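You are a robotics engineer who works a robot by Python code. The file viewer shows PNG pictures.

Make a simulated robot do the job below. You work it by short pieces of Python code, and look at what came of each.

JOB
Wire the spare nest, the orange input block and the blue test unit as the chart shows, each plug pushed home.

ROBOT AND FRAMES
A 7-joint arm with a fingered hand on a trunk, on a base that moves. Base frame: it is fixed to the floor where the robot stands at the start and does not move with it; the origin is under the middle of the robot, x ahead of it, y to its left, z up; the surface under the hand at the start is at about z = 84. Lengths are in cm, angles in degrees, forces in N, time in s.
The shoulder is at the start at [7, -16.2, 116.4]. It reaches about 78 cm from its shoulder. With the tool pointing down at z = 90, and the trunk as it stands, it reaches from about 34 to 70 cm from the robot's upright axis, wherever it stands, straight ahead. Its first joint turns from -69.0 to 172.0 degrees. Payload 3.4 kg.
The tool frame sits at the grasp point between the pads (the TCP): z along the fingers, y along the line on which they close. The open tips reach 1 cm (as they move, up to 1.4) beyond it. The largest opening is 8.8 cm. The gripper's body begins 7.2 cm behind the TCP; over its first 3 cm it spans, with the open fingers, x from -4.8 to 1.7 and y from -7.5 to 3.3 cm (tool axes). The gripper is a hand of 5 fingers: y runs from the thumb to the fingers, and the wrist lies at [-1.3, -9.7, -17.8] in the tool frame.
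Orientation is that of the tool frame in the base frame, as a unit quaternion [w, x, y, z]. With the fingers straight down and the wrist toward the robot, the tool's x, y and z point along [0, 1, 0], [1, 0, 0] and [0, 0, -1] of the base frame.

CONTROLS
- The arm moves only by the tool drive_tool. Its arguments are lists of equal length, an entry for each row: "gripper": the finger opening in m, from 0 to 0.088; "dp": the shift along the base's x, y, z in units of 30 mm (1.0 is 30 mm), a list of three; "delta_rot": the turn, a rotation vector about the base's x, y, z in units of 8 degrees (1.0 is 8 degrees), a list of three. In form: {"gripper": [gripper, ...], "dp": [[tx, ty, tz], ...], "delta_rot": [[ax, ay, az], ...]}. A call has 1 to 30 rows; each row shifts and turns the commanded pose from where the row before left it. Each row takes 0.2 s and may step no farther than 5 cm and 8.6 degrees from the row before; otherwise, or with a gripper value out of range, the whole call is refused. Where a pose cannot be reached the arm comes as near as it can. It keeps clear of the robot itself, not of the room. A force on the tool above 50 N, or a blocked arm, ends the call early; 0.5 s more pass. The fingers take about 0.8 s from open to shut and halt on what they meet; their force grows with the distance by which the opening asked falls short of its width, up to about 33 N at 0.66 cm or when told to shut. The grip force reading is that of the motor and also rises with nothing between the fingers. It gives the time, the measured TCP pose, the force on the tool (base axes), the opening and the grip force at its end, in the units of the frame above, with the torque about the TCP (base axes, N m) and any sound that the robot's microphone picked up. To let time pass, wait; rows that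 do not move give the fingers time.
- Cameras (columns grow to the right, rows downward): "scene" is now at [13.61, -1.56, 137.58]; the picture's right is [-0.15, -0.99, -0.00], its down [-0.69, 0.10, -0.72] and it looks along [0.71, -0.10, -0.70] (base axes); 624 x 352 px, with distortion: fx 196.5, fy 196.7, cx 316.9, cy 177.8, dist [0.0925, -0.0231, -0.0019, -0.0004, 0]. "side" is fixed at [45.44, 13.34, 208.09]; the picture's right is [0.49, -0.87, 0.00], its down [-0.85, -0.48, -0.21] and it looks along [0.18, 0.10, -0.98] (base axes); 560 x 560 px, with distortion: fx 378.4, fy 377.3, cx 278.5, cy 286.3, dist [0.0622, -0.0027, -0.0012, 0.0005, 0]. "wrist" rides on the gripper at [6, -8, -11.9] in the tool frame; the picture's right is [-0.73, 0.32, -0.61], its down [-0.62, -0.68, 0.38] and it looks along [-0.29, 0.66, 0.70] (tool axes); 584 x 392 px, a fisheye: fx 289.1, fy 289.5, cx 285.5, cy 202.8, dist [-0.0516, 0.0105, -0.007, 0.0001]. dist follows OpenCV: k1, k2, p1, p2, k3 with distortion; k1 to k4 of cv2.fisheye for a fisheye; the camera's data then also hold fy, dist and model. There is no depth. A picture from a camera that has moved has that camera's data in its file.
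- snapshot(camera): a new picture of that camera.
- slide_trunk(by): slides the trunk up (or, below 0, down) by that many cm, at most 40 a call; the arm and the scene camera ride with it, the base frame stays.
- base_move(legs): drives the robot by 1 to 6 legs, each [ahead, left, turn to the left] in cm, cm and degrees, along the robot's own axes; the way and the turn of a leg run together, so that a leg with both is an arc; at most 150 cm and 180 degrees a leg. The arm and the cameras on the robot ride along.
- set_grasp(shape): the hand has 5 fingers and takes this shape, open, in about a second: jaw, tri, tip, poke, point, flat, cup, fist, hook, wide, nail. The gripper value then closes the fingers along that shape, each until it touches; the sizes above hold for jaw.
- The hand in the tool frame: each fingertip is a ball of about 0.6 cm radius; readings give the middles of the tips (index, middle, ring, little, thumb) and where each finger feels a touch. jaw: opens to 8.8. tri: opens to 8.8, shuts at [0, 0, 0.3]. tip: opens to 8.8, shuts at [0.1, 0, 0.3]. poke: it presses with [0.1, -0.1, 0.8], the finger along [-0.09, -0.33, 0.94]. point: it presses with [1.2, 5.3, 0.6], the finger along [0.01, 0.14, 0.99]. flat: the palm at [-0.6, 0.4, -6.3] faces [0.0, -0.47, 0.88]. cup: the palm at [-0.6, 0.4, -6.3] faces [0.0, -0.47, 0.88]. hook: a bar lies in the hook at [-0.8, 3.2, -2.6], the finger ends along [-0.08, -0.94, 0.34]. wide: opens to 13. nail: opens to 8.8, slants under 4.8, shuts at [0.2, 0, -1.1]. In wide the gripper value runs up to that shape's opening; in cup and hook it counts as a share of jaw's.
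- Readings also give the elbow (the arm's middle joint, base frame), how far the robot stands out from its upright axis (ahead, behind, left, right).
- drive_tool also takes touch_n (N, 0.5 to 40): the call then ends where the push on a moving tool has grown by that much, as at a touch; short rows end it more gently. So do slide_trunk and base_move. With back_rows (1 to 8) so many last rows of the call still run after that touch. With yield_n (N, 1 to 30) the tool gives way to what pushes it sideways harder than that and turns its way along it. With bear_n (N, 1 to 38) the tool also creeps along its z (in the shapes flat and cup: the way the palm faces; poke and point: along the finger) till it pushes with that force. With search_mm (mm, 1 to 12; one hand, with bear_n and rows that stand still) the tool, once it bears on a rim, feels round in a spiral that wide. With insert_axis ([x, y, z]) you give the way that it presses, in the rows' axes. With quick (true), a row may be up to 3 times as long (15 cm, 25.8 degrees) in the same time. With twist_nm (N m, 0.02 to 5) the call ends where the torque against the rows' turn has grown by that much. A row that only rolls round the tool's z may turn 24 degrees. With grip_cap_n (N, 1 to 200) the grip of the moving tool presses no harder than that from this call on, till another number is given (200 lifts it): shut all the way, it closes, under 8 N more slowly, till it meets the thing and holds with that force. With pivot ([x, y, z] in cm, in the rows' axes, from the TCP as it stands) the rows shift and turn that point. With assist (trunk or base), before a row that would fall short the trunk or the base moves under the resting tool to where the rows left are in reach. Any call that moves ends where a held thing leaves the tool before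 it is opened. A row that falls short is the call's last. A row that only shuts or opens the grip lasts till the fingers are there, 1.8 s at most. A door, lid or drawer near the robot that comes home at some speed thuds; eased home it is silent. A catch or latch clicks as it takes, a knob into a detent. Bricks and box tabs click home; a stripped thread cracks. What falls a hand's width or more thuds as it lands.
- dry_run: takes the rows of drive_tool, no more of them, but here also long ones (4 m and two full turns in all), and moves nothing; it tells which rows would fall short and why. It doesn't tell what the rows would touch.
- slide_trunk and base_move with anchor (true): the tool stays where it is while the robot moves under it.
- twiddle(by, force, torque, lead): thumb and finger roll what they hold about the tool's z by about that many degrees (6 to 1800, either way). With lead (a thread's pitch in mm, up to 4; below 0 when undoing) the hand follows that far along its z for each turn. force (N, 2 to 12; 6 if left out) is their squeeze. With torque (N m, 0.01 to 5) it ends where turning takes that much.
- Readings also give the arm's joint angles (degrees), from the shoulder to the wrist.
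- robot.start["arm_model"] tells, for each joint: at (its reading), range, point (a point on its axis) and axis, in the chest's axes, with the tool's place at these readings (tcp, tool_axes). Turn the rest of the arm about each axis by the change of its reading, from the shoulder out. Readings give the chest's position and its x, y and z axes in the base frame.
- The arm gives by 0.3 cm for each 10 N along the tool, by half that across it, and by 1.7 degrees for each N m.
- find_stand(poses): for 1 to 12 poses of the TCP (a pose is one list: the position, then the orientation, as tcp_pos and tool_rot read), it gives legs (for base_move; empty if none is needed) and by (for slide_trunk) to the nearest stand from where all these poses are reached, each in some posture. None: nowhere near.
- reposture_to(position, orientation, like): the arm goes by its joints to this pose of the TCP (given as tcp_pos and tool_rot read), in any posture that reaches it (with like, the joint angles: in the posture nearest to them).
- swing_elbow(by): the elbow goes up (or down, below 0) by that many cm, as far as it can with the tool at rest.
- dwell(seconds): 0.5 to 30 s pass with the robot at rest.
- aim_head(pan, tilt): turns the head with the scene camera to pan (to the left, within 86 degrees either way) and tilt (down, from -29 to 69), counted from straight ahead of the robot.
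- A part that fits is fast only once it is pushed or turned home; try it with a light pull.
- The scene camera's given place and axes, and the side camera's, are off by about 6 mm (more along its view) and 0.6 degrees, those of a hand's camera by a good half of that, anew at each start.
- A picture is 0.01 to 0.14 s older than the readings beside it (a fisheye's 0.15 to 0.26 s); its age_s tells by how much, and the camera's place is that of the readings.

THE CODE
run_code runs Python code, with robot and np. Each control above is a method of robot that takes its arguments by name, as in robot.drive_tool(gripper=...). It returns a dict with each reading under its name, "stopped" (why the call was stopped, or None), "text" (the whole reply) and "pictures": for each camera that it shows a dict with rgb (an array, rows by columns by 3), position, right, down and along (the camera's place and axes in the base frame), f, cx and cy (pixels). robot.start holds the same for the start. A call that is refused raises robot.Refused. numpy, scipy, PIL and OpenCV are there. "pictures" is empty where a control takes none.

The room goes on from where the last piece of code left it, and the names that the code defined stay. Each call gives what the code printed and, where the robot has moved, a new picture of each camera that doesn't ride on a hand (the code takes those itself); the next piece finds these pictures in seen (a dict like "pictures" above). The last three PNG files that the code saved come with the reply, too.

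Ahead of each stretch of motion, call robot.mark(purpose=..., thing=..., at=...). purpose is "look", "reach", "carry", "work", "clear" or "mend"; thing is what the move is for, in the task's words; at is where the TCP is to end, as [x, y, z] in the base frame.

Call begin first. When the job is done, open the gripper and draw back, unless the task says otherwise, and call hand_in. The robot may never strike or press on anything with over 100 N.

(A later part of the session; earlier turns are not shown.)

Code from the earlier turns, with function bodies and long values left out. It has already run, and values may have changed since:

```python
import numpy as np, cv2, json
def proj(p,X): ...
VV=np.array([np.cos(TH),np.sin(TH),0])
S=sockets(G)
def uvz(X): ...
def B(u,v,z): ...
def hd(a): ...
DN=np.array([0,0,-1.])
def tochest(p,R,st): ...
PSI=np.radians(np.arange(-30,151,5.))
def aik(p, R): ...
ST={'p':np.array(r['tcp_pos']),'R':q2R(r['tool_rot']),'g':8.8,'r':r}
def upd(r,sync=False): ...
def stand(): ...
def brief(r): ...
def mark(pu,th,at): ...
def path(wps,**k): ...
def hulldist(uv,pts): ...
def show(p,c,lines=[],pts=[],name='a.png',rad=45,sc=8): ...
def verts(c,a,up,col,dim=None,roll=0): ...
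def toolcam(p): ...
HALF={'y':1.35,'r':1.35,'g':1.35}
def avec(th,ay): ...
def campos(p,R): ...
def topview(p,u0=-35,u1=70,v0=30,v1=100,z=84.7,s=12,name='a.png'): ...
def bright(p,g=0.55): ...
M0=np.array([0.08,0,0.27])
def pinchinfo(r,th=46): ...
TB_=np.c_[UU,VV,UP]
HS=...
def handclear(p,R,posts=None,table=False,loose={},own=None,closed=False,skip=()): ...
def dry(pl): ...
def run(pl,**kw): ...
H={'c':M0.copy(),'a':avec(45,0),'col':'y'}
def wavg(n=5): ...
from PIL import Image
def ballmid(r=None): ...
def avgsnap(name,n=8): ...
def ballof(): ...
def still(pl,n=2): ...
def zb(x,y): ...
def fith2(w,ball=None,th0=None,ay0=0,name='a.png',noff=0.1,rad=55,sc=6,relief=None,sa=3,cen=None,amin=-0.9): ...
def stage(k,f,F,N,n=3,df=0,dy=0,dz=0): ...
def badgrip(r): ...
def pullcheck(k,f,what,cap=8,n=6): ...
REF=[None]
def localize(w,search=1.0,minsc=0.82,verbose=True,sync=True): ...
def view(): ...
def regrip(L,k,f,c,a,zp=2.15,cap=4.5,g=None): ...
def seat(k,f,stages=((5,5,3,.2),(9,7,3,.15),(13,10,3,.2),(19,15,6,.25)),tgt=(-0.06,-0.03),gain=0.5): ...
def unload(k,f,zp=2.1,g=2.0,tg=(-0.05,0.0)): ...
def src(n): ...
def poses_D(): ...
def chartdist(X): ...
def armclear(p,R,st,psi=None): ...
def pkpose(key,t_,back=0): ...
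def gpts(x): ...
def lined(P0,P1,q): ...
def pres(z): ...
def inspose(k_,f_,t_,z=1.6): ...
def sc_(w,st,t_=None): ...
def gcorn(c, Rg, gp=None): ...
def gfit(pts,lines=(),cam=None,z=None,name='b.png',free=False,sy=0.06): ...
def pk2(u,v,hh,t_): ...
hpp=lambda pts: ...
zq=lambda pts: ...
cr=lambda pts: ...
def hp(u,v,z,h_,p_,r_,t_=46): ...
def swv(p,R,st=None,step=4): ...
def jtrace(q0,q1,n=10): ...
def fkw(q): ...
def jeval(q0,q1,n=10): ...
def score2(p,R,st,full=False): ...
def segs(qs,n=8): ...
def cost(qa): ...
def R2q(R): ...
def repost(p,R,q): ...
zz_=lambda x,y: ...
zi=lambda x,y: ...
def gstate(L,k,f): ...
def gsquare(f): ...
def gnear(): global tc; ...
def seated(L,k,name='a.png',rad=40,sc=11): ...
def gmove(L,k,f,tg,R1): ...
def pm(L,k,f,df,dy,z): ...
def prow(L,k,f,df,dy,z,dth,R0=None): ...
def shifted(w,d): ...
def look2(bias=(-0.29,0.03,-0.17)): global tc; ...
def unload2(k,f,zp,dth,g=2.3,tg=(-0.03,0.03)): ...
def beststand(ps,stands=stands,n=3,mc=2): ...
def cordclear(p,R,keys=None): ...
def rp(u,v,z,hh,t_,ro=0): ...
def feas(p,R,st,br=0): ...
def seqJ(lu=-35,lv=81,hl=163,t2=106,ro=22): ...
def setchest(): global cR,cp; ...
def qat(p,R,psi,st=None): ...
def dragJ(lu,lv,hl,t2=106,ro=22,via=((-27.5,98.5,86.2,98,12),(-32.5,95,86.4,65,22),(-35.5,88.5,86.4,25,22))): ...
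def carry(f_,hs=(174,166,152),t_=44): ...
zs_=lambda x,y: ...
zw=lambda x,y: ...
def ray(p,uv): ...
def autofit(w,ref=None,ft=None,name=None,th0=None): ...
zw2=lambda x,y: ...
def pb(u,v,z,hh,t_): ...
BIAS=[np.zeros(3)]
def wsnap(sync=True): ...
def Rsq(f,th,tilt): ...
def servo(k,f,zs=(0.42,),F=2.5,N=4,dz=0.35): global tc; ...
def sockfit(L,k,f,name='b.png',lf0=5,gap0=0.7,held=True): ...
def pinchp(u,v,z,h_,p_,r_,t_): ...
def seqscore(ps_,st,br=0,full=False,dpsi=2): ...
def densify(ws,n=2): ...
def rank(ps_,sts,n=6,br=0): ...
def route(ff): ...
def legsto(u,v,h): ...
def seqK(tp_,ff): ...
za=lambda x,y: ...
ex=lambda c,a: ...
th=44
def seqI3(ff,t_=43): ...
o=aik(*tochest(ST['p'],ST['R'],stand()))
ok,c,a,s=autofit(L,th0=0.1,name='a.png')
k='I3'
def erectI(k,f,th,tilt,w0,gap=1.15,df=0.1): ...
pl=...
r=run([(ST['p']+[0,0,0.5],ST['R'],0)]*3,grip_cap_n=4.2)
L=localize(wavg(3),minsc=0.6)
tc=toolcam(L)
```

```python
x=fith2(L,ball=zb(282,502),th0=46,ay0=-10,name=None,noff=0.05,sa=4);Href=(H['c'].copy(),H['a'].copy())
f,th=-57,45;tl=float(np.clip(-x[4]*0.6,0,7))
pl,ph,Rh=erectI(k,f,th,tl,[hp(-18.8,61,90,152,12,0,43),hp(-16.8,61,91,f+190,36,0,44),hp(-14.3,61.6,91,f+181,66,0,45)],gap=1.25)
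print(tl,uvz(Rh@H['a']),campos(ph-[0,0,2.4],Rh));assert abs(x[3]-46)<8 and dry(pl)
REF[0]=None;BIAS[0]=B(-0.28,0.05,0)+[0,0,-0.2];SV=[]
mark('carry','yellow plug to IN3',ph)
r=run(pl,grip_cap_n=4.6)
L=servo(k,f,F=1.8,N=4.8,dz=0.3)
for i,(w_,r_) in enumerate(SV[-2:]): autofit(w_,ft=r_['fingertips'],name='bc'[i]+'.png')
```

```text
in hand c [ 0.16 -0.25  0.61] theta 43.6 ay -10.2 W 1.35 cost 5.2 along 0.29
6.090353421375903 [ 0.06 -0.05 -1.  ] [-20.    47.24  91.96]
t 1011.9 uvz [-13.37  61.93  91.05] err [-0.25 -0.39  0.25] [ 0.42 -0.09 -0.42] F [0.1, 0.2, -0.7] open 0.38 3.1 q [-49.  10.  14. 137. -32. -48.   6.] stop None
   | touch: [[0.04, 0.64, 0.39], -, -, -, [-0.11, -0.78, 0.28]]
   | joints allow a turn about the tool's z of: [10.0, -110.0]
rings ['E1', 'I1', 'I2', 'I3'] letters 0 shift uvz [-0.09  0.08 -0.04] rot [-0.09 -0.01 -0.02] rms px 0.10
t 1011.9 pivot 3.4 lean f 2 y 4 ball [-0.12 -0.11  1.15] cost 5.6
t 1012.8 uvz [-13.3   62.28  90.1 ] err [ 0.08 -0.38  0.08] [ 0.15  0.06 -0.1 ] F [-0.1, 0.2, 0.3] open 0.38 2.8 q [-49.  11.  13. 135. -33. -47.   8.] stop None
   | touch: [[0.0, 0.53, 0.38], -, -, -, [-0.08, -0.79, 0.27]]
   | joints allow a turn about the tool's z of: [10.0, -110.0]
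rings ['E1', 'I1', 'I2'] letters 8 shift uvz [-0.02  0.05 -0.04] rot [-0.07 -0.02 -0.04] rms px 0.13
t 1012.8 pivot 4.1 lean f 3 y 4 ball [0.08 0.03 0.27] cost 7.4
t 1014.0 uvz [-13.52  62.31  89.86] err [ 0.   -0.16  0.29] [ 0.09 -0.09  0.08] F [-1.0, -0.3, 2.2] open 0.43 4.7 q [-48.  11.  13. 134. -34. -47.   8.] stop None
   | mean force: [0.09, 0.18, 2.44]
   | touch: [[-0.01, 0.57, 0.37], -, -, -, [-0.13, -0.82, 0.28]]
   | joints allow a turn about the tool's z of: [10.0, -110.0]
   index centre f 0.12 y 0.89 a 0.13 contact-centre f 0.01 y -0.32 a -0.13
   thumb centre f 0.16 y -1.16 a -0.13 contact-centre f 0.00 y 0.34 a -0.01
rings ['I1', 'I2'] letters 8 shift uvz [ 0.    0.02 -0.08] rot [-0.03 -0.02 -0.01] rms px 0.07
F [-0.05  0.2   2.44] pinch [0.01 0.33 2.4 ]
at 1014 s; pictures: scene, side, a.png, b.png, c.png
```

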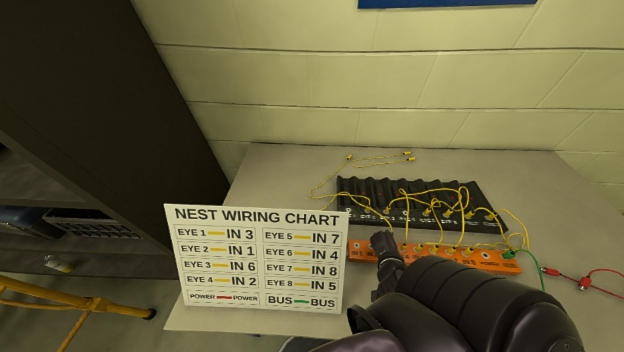

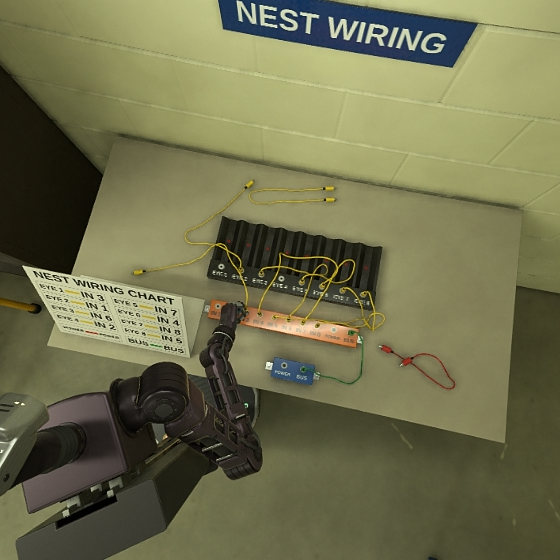

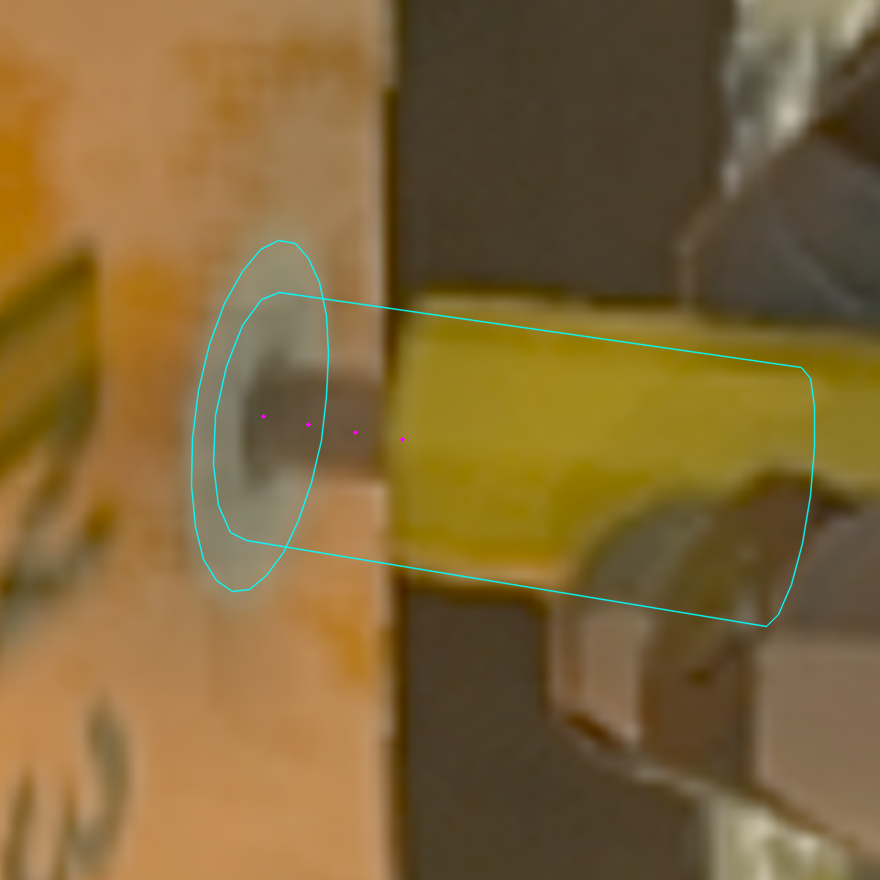

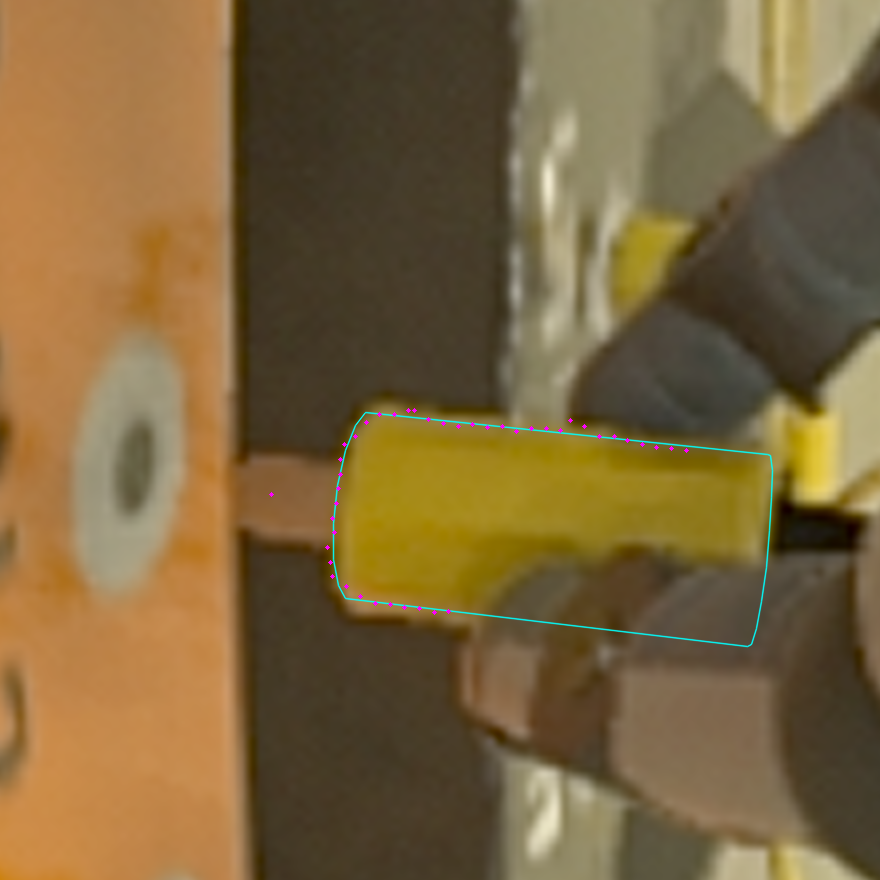

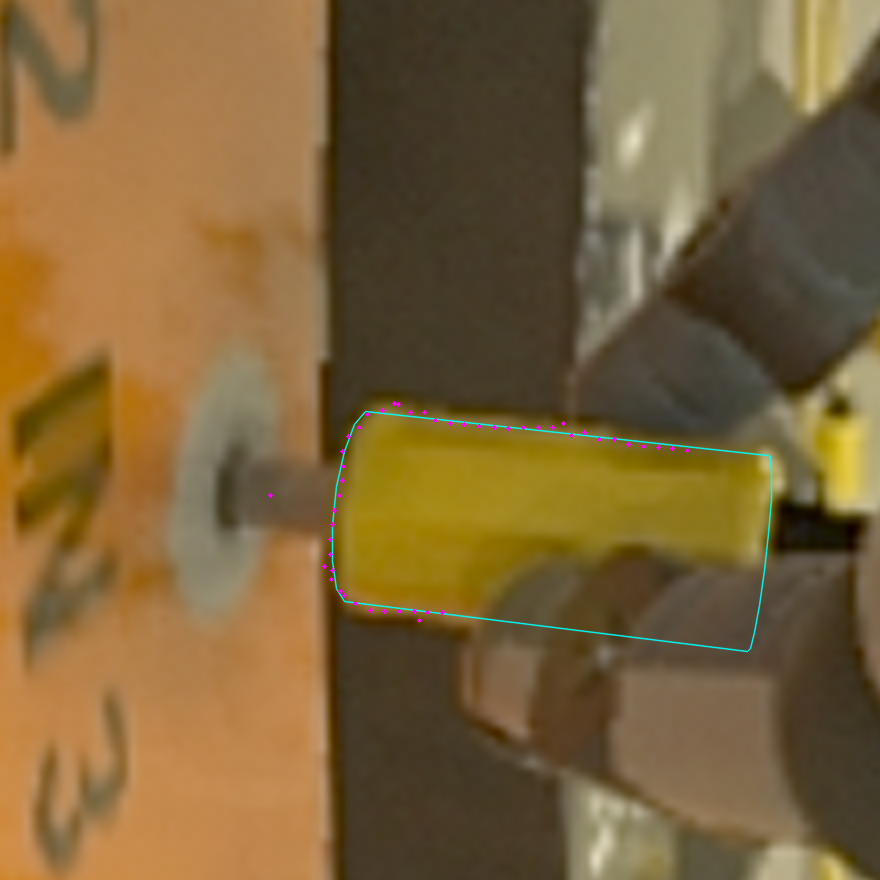

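```python
mark('work','yellow plug into IN3',S[k]+[0,0,1.8])
r=stage(k,f,3.5,5.2,n=3,df=-0.03,dy=-0.25,dz=0.08);L=view();c,a,x=sockfit(L,k,f)
if not badgrip(r) and abs(x[0])<7 and abs(x[1])<7:
    ok,L=seat(k,f,stages=((6,6,2,.15),(9,7.5,3,.2),(13,10,3,.25),(19,14,5,.25)));print(ok)
```

```text
t 1014.7 uvz [-13.29  62.1   90.  ] err [ 0.05 -0.33  0.45] [ 0.07  0.03 -0.03] F [0.6, 1.0, 3.0] open 0.38 5.6 q [-49.  11.  13. 135. -34. -46.   9.] stop None
   | mean force: [1.0, 0.52, 3.55]
   | touch: [[0.11, 0.59, 0.45], -, -, -, [0.0, -0.79, 0.32]]
   | joints allow a turn about the tool's z of: [10.0, -110.0]
   index centre f 0.12 y 0.89 a 0.13 contact-centre f -0.01 y -0.30 a 0.01
   thumb centre f 0.07 y -0.95 a -0.08 contact-centre f 0.02 y 0.16 a 0.06
rings ['E1', 'I1', 'I2'] letters 8 shift uvz [-0.08 -0.   -0.14] rot [-0.06 -0.02 -0.04] rms px 0.10
F [0.43 1.04 3.55] pinch [-0.07  0.2   2.38]
lean f 6.4 y 4.7 gap 0.67 | plug axis off pinch f 0.33 y -0.02, centre ahead 0.35 cost 4.2
t 1015.3 uvz [-13.2   62.    89.78] err [ 0.04 -0.38  0.3 ] [0.19 0.03 0.02] F [0.5, 1.0, 5.5] open 0.38 5.5 q [-49.  10.  13. 134. -34. -46.   9.] stop None
   | touch: [[-0.06, 0.63, 0.4], -, -, -, [-0.04, -0.75, 0.28]]
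   | joints allow a turn about the tool's z of: [10.0, -110.0]
   index centre f 0.18 y 0.94 a 0.02 contact-centre f 0.01 y -0.31 a -0.03
   thumb centre f 0.14 y -1.01 a -0.14 contact-centre f -0.05 y 0.26 a 0.06
rings ['I1', 'I2'] letters 8 shift uvz [-0.15  0.08 -0.04] rot [-0.1  -0.02  0.06] rms px 0.10
F [-0.26  1.09  5.5 ] pinch [0.   0.19 2.38]
t 1016.1 uvz [-13.18  61.8   89.53] err [-0.11 -0.47  0.19] [ 0.14  0.06 -0.08] F [1.3, 1.1, 7.2] open 0.39 7.5 q [-49.  10.  13. 134. -35. -45.   9.] stop None
   | mean force: [1.09, 1.26, 6.71]
   | touch: [[0.17, 0.59, 0.36], -, -, -, [-0.06, -0.72, 0.18]]
   | joints allow a turn about the tool's z of: [10.0, -110.0]
   index centre f -0.03 y 0.95 a 0.11 contact-centre f 0.03 y -0.36 a 0.01
   thumb centre f 0.14 y -1.01 a -0.14 contact-centre f -0.11 y 0.29 a -0.02
rings ['I1', 'I2'] letters 8 shift uvz [-0.07  0.04  0.05] rot [-0.08  0.   -0.12] rms px 0.16
F [0.03 1.67 6.71] pinch [-0.2   0.    2.11]
t 1016.9 uvz [-13.11  61.84  89.26] err [ 0.01 -0.45  0.19] [-0.01 -0.08  0.14] F [0.3, 0.8, 9.7] open 0.34 9.7 q [-49.  10.  13. 133. -35. -44.   9.] stop None
   | mean force: [0.49, 0.9, 10.55]
   | touch: [[0.02, 0.6, 0.38], -, -, -, [-0.1, -0.71, 0.22]]
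   | joints allow a turn about the tool's z of: [0.0, -110.0]
   index centre f 0.14 y 0.87 a 0.14 contact-centre f -0.02 y -0.27 a -0.11
   thumb centre f 0.20 y -0.96 a -0.24 contact-centre f -0.11 y 0.25 a 0.08
rings ['E1', 'I1', 'I2'] letters 8 shift uvz [-0.05  0.08  0.05] rot [-0.   -0.08 -0.12] rms px 0.14
F [-0.2   1.   10.55] pinch [ 0.01 -0.03  1.92]
t 1018.4 uvz [-13.29  61.83  88.72] err [-0.05 -0.28 -0.12] [ 0.09 -0.17  0.21] F [-1.1, 0.9, 16.1] open 0.4 14.5 q [-48.   9.  13. 132. -36. -43.  10.] stop None
   | mean force: [0.11, 1.71, 12.65]
   | touch: [[-0.01, 0.7, 0.46], -, -, -, [-0.32, -0.72, 0.24]]
   | joints allow a turn about the tool's z of: [0.0, -110.0]
   | heard: snap
   index centre f 0.14 y 0.87 a 0.14 contact-centre f 0.06 y -0.17 a -0.07
   thumb centre f 0.18 y -0.89 a -0.35 contact-centre f 0.08 y 0.17 a 0.05
rings ['I1'] letters 7 shift uvz [-0.05 -0.05 -0.02] rot [-0.07 -0.01  0.  ] rms px 0.14
F [-1.01  1.38 12.65] pinch [-0.18  0.02  1.32]
SNAP
True
at 1018 s; pictures: scene, side, b.png, a.png
```

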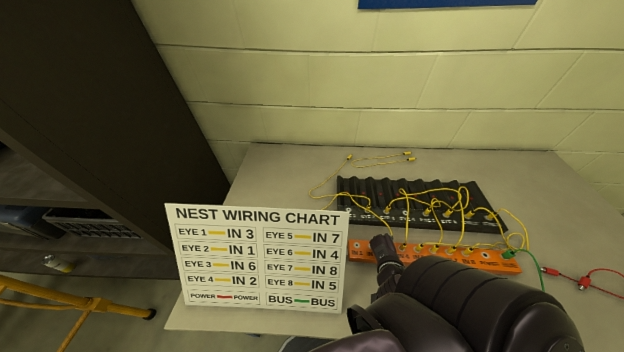

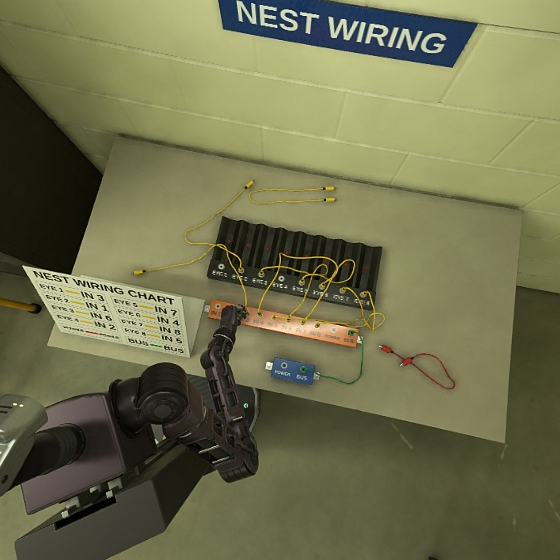

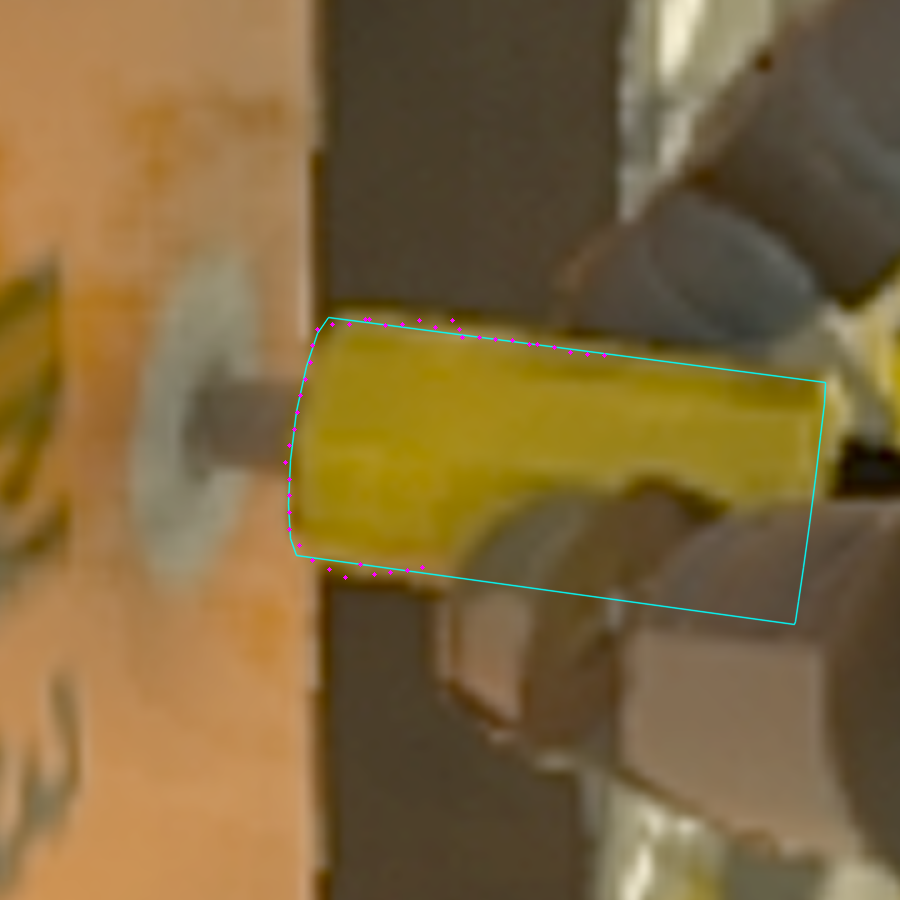

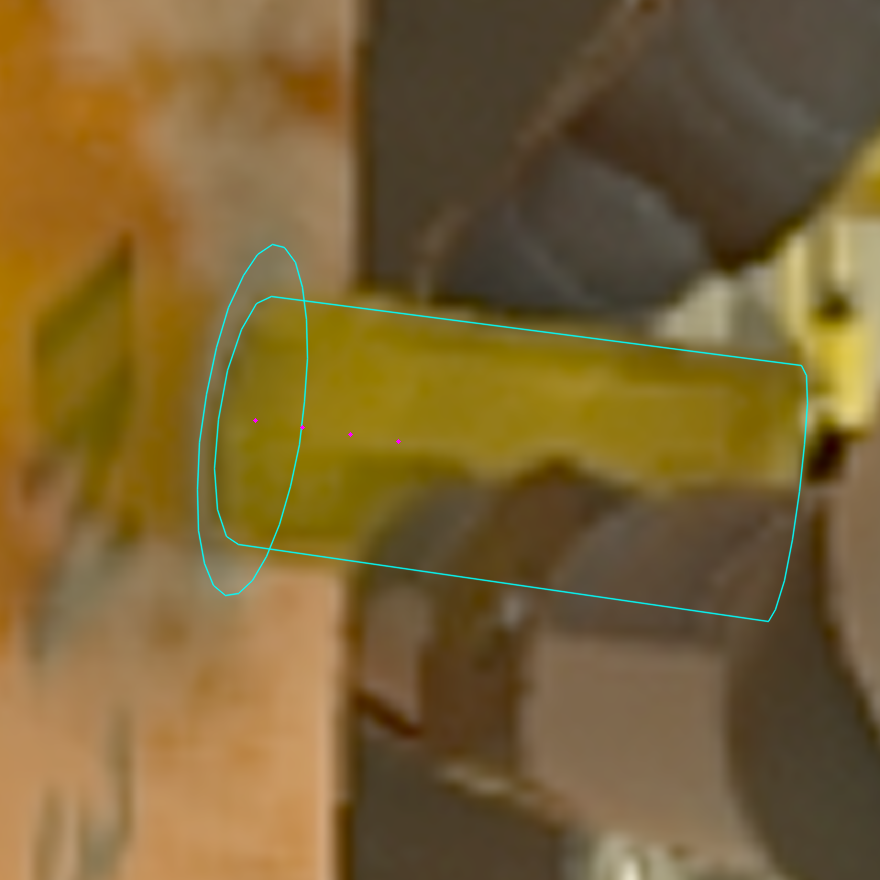

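```python
L=pullcheck(k,f,'IN3',cap=8,n=5);seated(L,k,'c.png')
ps=avgsnap('side',8);pc=avgsnap('scene',8)
topview(ps,u0=-60,u1=15,v0=55,v1=115,z=85,s=14,name='a.png')
show(bright(pc,0.8),B(-22,78,87),name='b.png',rad=55,sc=8)
```

```text
t 1019.9 uvz [-13.26  61.83  89.75] err [ 0.06 -0.43  0.6 ] [0.1  0.72 0.12] F [-1.6, 3.7, -2.8] open 0.34 8.0 q [-49.  10.  13. 135. -34. -46.   8.] stop None
   | mean force: [0.09, 1.92, -3.63]
   | touch: [[0.0, 0.42, 0.57], -, -, -, [0.32, -0.73, 0.29]]
   | joints allow a turn about the tool's z of: [10.0, -110.0]
   index centre f 0.09 y 0.70 a 0.09 contact-centre f 0.18 y -0.28 a 0.06
   thumb centre f -0.30 y -0.91 a 0.20 contact-centre f 0.14 y 0.18 a -0.01
pull F [-1.6, 3.7, -2.8] pinch [-0.38 -0.05  2.17]
at 1020 s; pictures: scene, side, c.png, a.png, b.png
```

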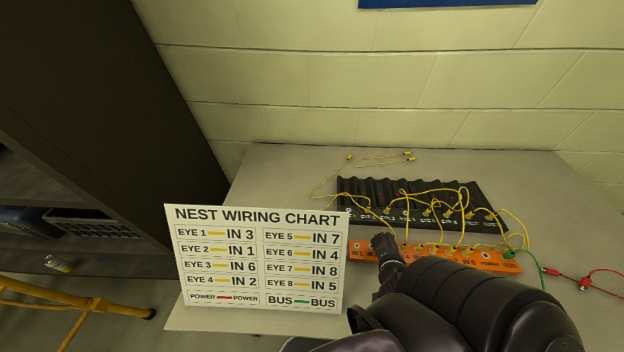

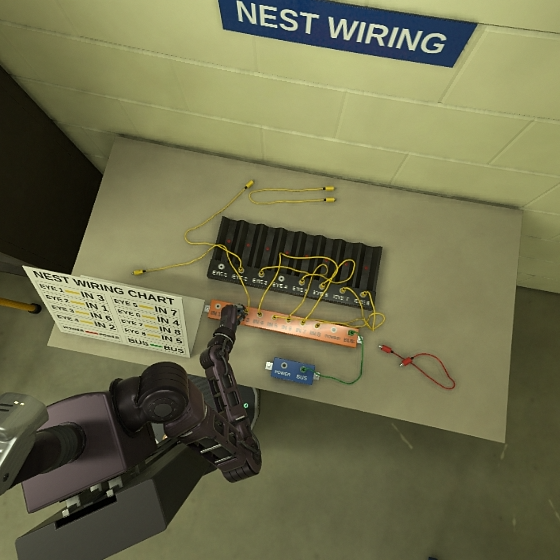

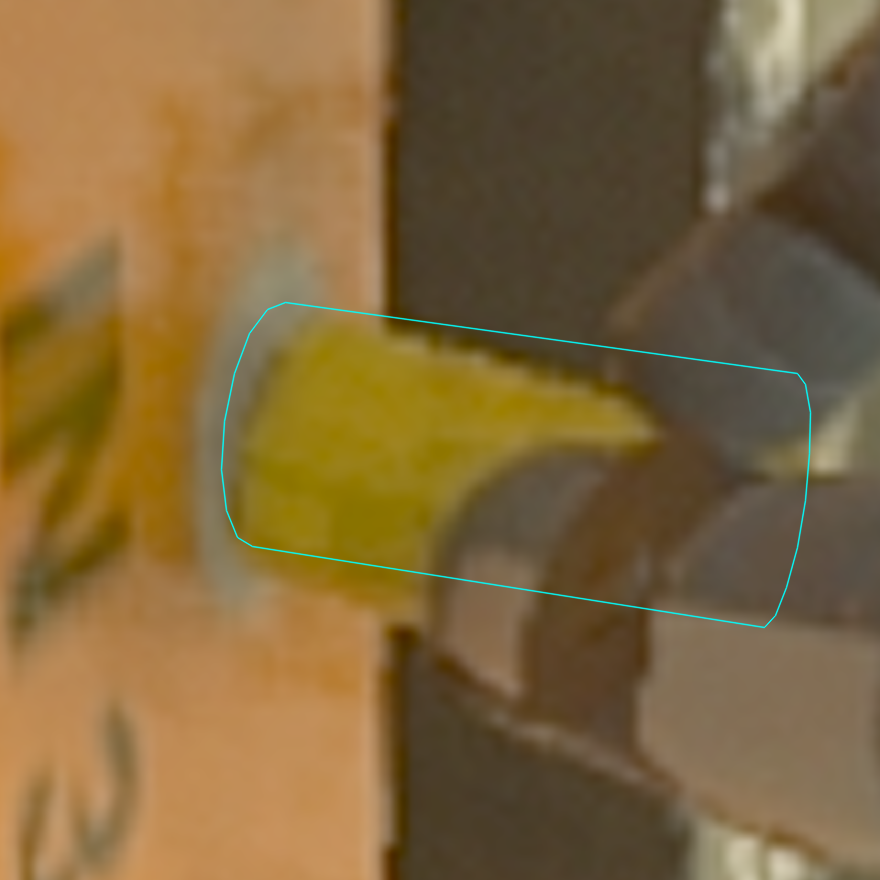

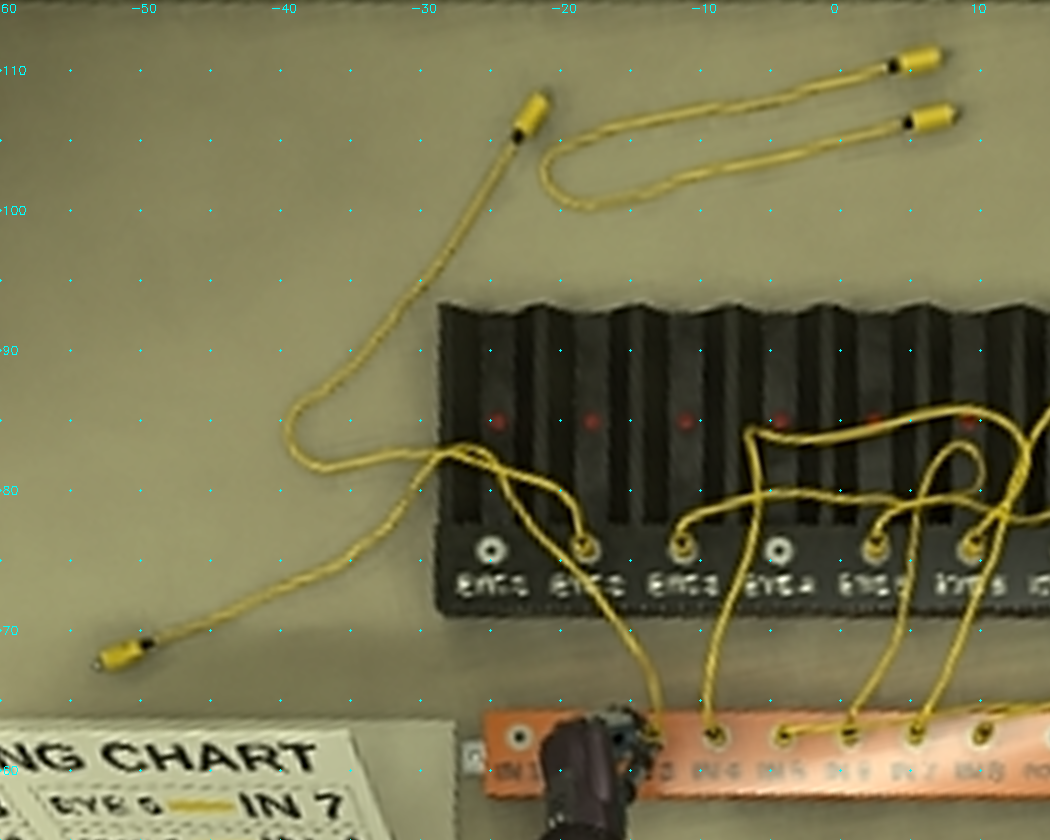

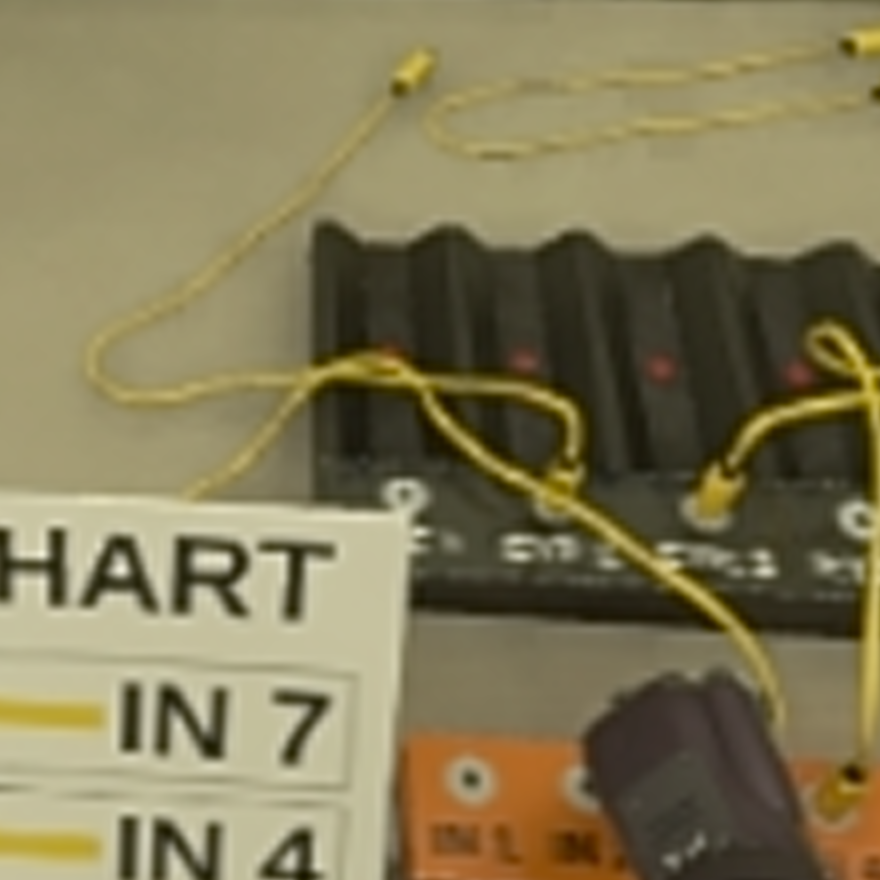

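```python
mark('clear','plug in socket IN3',ST['p'])
p1=ST['p']+hd(f+90)*0.08-[0,0,0.15]
r=run([(p1,ST['R'],2.2)]*4,grip_cap_n=4);L=view();seated(L,k,'b.png');c,a,x=sockfit(L,k,f,name='c.png',lf0=0.1,gap0=0.05,held=False)
```

```text
t 1021.8 uvz [-13.14  61.89  89.73] err [ 0.05 -0.54  0.34] [-0.05  0.08 -0.06] F [0.3, -0.3, -0.6] open 2.33 0.1 q [-49.  11.  12. 134. -35. -46.  10.] stop None
   | mean force: [-0.44, 0.42, -0.27]
   | joints allow a turn about the tool's z of: [10.0, -110.0]
rings ['E1', 'I1', 'I2'] letters 9 shift uvz [-0.11  0.02 -0.04] rot [-0.06 -0.02 -0.1 ] rms px 0.35
F [-0.61  0.04 -0.27] pinch [-0.14 -0.03  2.28]
lean f 0.8 y -2.4 gap 0.22 | plug axis off pinch f 0.19 y -0.10, centre ahead 0.70 cost 7.3
at 1022 s; pictures: scene, side, a.png, b.png, c.png
```

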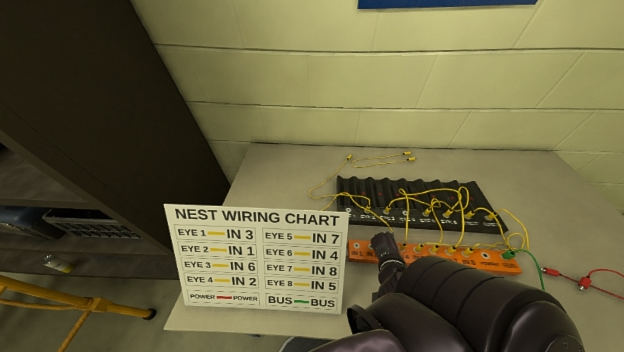

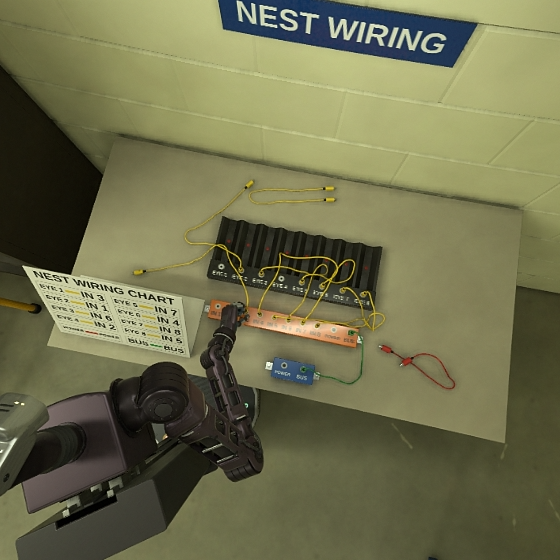

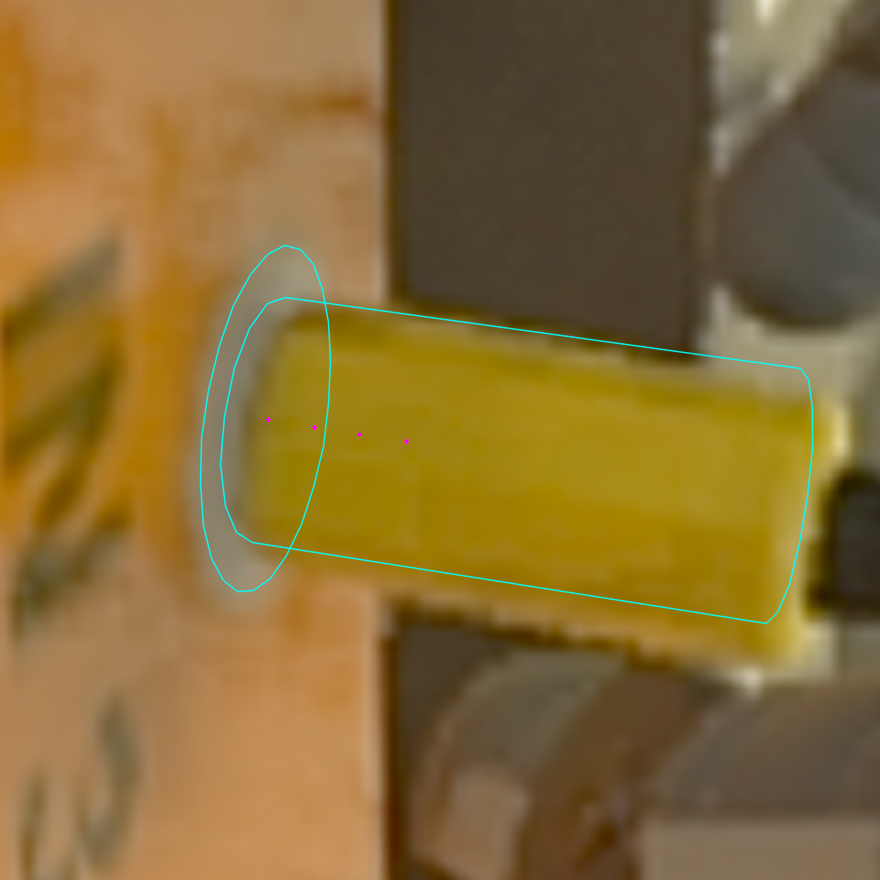

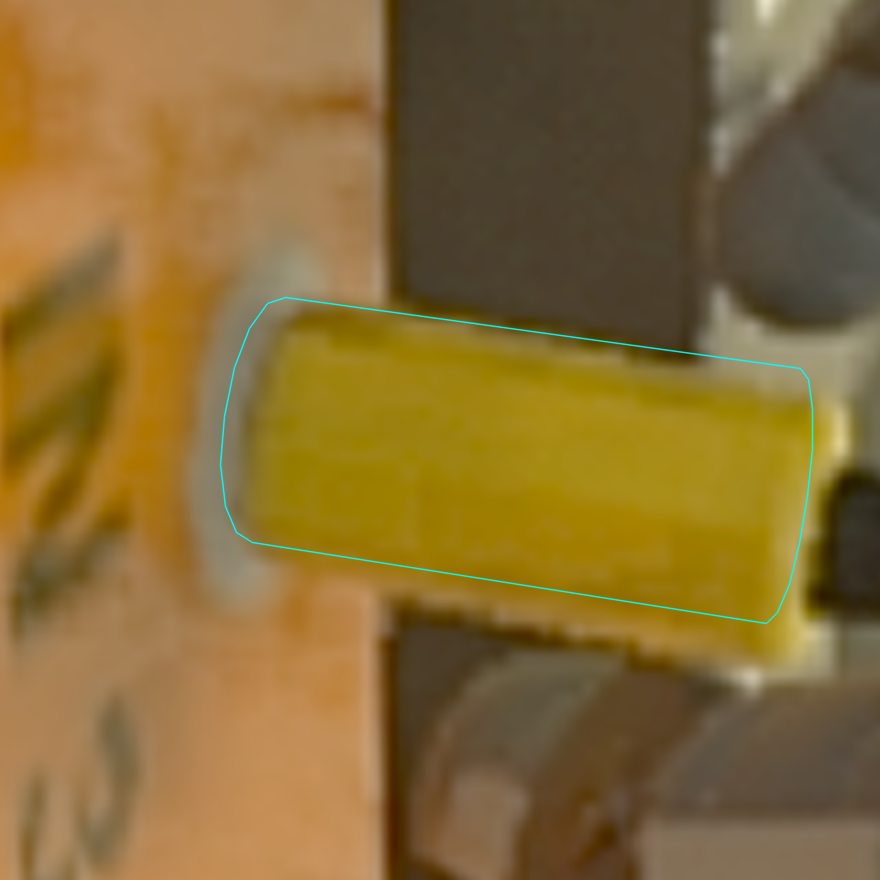

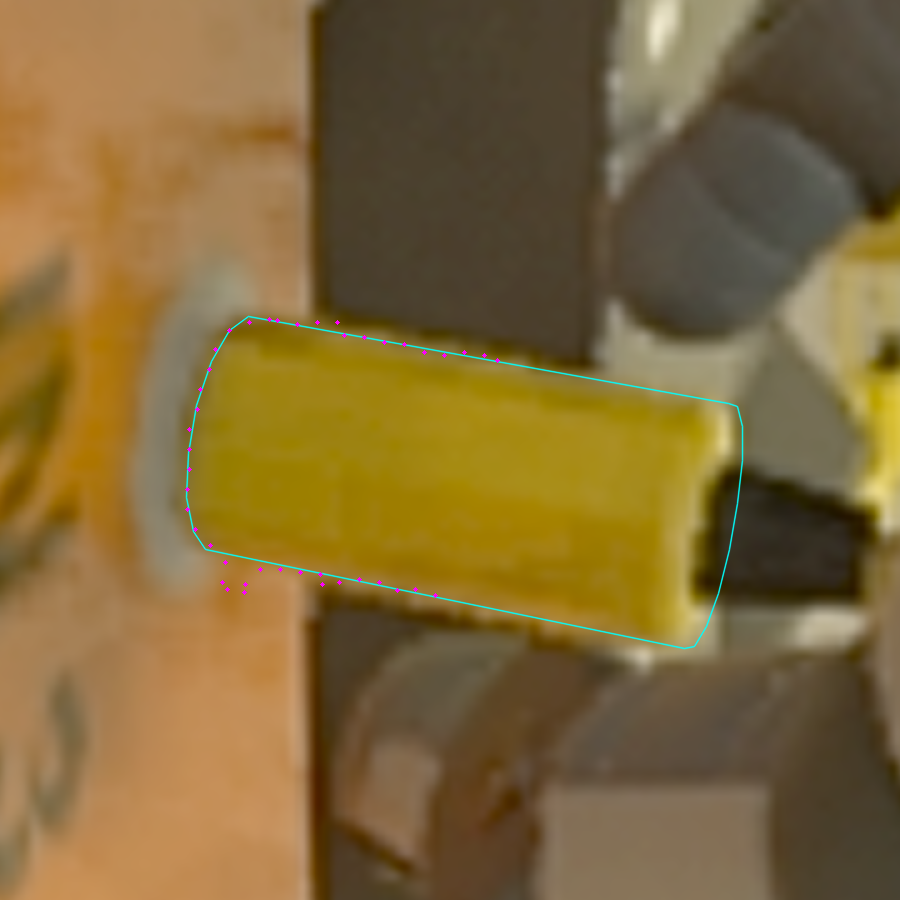

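```python
REF[0]=None;L=localize(wavg(8),minsc=0.8);Image.fromarray(cv2.resize(bright(L,0.65)['rgb'],None,fx=2,fy=2,interpolation=cv2.INTER_CUBIC)).save('c.png')
def tile(L,ks,name='a.png',cm=2.3,px=420):
    ims=[]
    for q in ks:
        col='g' if q[1]=='B' else 'r' if q[1]=='P' else 'y';c_=S[q]+[0,0,1.4];rad=max(8,int(cm*L['f']/np.linalg.norm(c_-L['position'])))
        V=proj(L,verts(S[q]+[0,0,HALF[col]],DN,VV,col));im=show(bright(L,0.6),c_,[hulldist(V,np.zeros((1,2)))[1],proj(L,[S[q]+0.9*hd(a) for a in range(0,361,15)])],[],None,rad=rad,sc=max(4,px//(2*rad)+1))
        im=cv2.resize(im,(px,px),interpolation=cv2.INTER_AREA);cv2.putText(im,q,(5,20),0,0.7,(255,255,255),2);ims.append(im)
    while len(ims)%3 and len(ims)>3: ims.append(np.zeros_like(ims[0]))
    Image.fromarray(np.vstack([np.hstack(ims[i:i+3]) for i in range(0,len(ims),3)])).save(name)
tile(L,['I3','I4','I5'])
```

```text
rings ['E1', 'I1', 'I2'] letters 0 shift uvz [-0.11 -0.   -0.04] rot [-0.03  0.03 -0.11] rms px 0.10
at 1022 s; pictures: c.png, a.png
```

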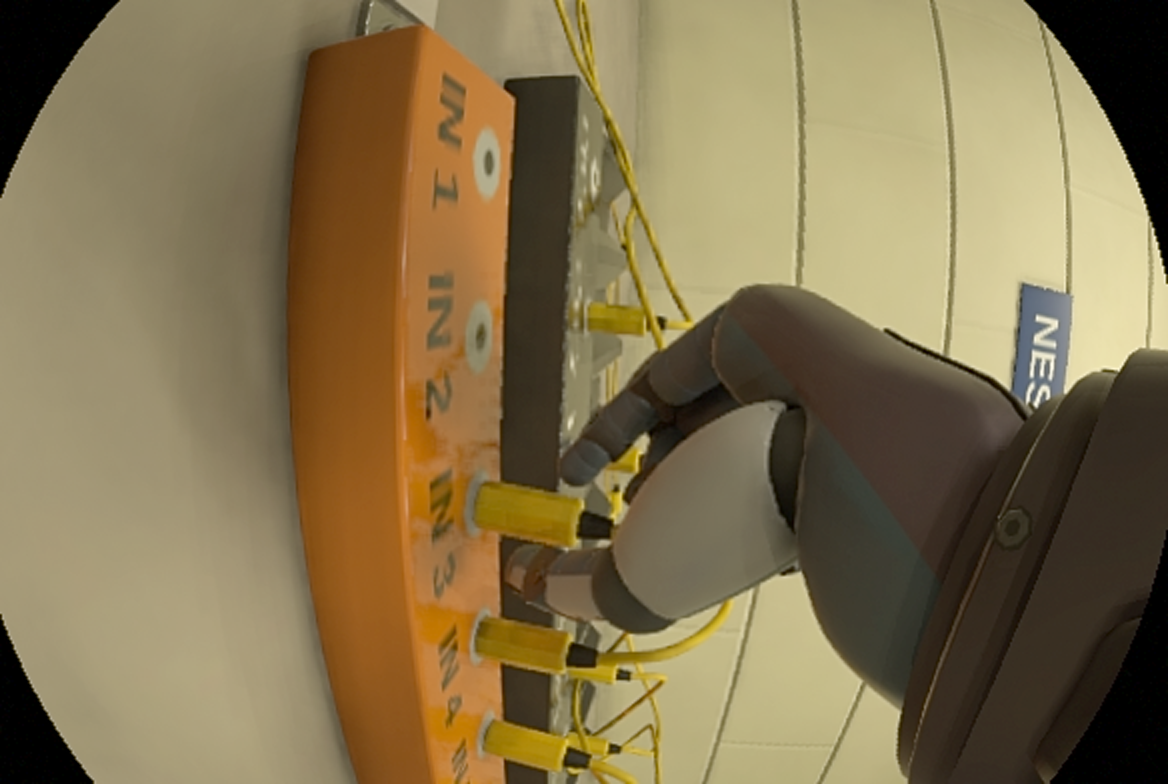

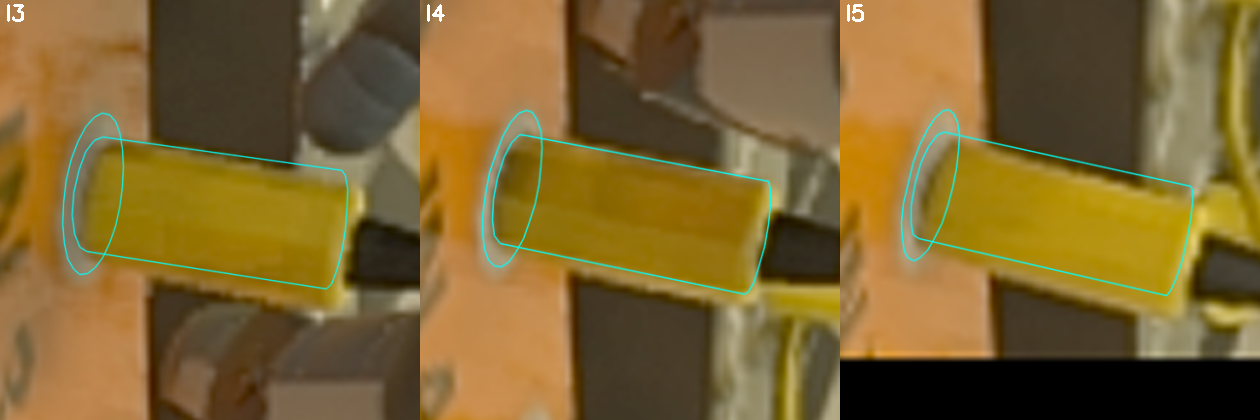

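```python
REF[0]=L;mark('work','yellow plug pressed home again in IN3',S[k]+[0,0,1.8])
r=regrip(L,k,f,S[k]+[0,0,1.35]+hd(f)*0.08,DN,zp=2.1,cap=6)
r=stage(k,f,10,9,n=2,dz=0.25);r=stage(k,f,16,13,n=3,dz=0.2);L=view()
r=unload(k,f,zp=2.2,g=2.2);L=view();tile(L,['I3','I4','I5'],'b.png')
```

```text
t 1024.3 uvz [-13.08  62.15  89.38] err [ 0.08 -0.28  0.09] [-0.05 -0.04  0.16] F [0.4, 0.9, 0.2] open 1.19 5.8 q [-49.  12.  12. 133. -34. -46.  10.] stop None
   | mean force: [0.24, 0.23, 0.1]
   | touch: [[0.08, 0.46, 0.31], -, -, -, [0.12, -0.89, 0.21]]
   | joints allow a turn about the tool's z of: [10.0, -110.0]
   index centre f -0.11 y 0.78 a 0.10 contact-centre f 0.14 y -0.32 a -0.07
   thumb centre f 0.06 y -1.36 a -0.05 contact-centre f -0.13 y 0.47 a 0.04
t 1025.0 uvz [-13.07  62.22  88.98] err [ 0.15 -0.26 -0.06] [ 0.14 -0.27  0.12] F [1.1, 0.3, 7.4] open 1.01 8.9 q [-48.  11.  12. 132. -35. -45.  11.] stop None
   | touch: [[0.17, 0.63, 0.2], -, -, -, [-0.26, -0.8, 0.18]]
   | joints allow a turn about the tool's z of: [10.0, -110.0]
   index centre f -0.03 y 1.02 a 0.04 contact-centre f -0.08 y -0.39 a -0.03
   thumb centre f 0.13 y -1.23 a -0.23 contact-centre f 0.04 y 0.43 a -0.07
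t 1025.9 uvz [-13.15  62.35  88.52] err [ 0.1   0.11 -0.26] [ 0.05 -0.18  0.01] F [0.9, -0.2, 8.4] open 0.77 13.3 q [-48.  11.  12. 131. -36. -44.  11.] stop None
   | mean force: [2.58, -1.15, 8.01]
   | touch: [[0.11, 0.46, 0.18], -, -, -, [-0.28, -0.81, -0.11]]
   | joints allow a turn about the tool's z of: [10.0, -110.0]
   index centre f 0.01 y 0.69 a 0.02 contact-centre f -0.09 y -0.23 a -0.06
   thumb centre f 0.24 y -1.15 a -0.58 contact-centre f -0.25 y 0.34 a 0.06
rings ['I1'] letters 8 shift uvz [-0.05 -0.01  0.01] rot [-0.04  0.02 -0.17] rms px 0.20
F [2.72 0.77 8.01] pinch [0.24 0.01 1.38]
t 1028.0 uvz [-12.98  62.02  89.52] err [ 0.   -0.45 -0.25] [0.07 0.39 0.26] F [-0.4, 1.2, 0.1] open 2.2 0.1 q [-50.  12.  12. 134. -35. -47.  12.] stop None
   | mean force: [-0.13, -0.21, -0.33]
   | joints allow a turn about the tool's z of: [10.0, -110.0]
rings ['E1', 'I1', 'I2'] letters 9 shift uvz [-0.05 -0.06 -0.1 ] rot [-0.07  0.05 -0.34] rms px 0.21
F [ 0.03 -0.24 -0.33] pinch [ 0.09 -0.07  2.  ]
at 1028 s; pictures: scene, side, a.png, b.png
```

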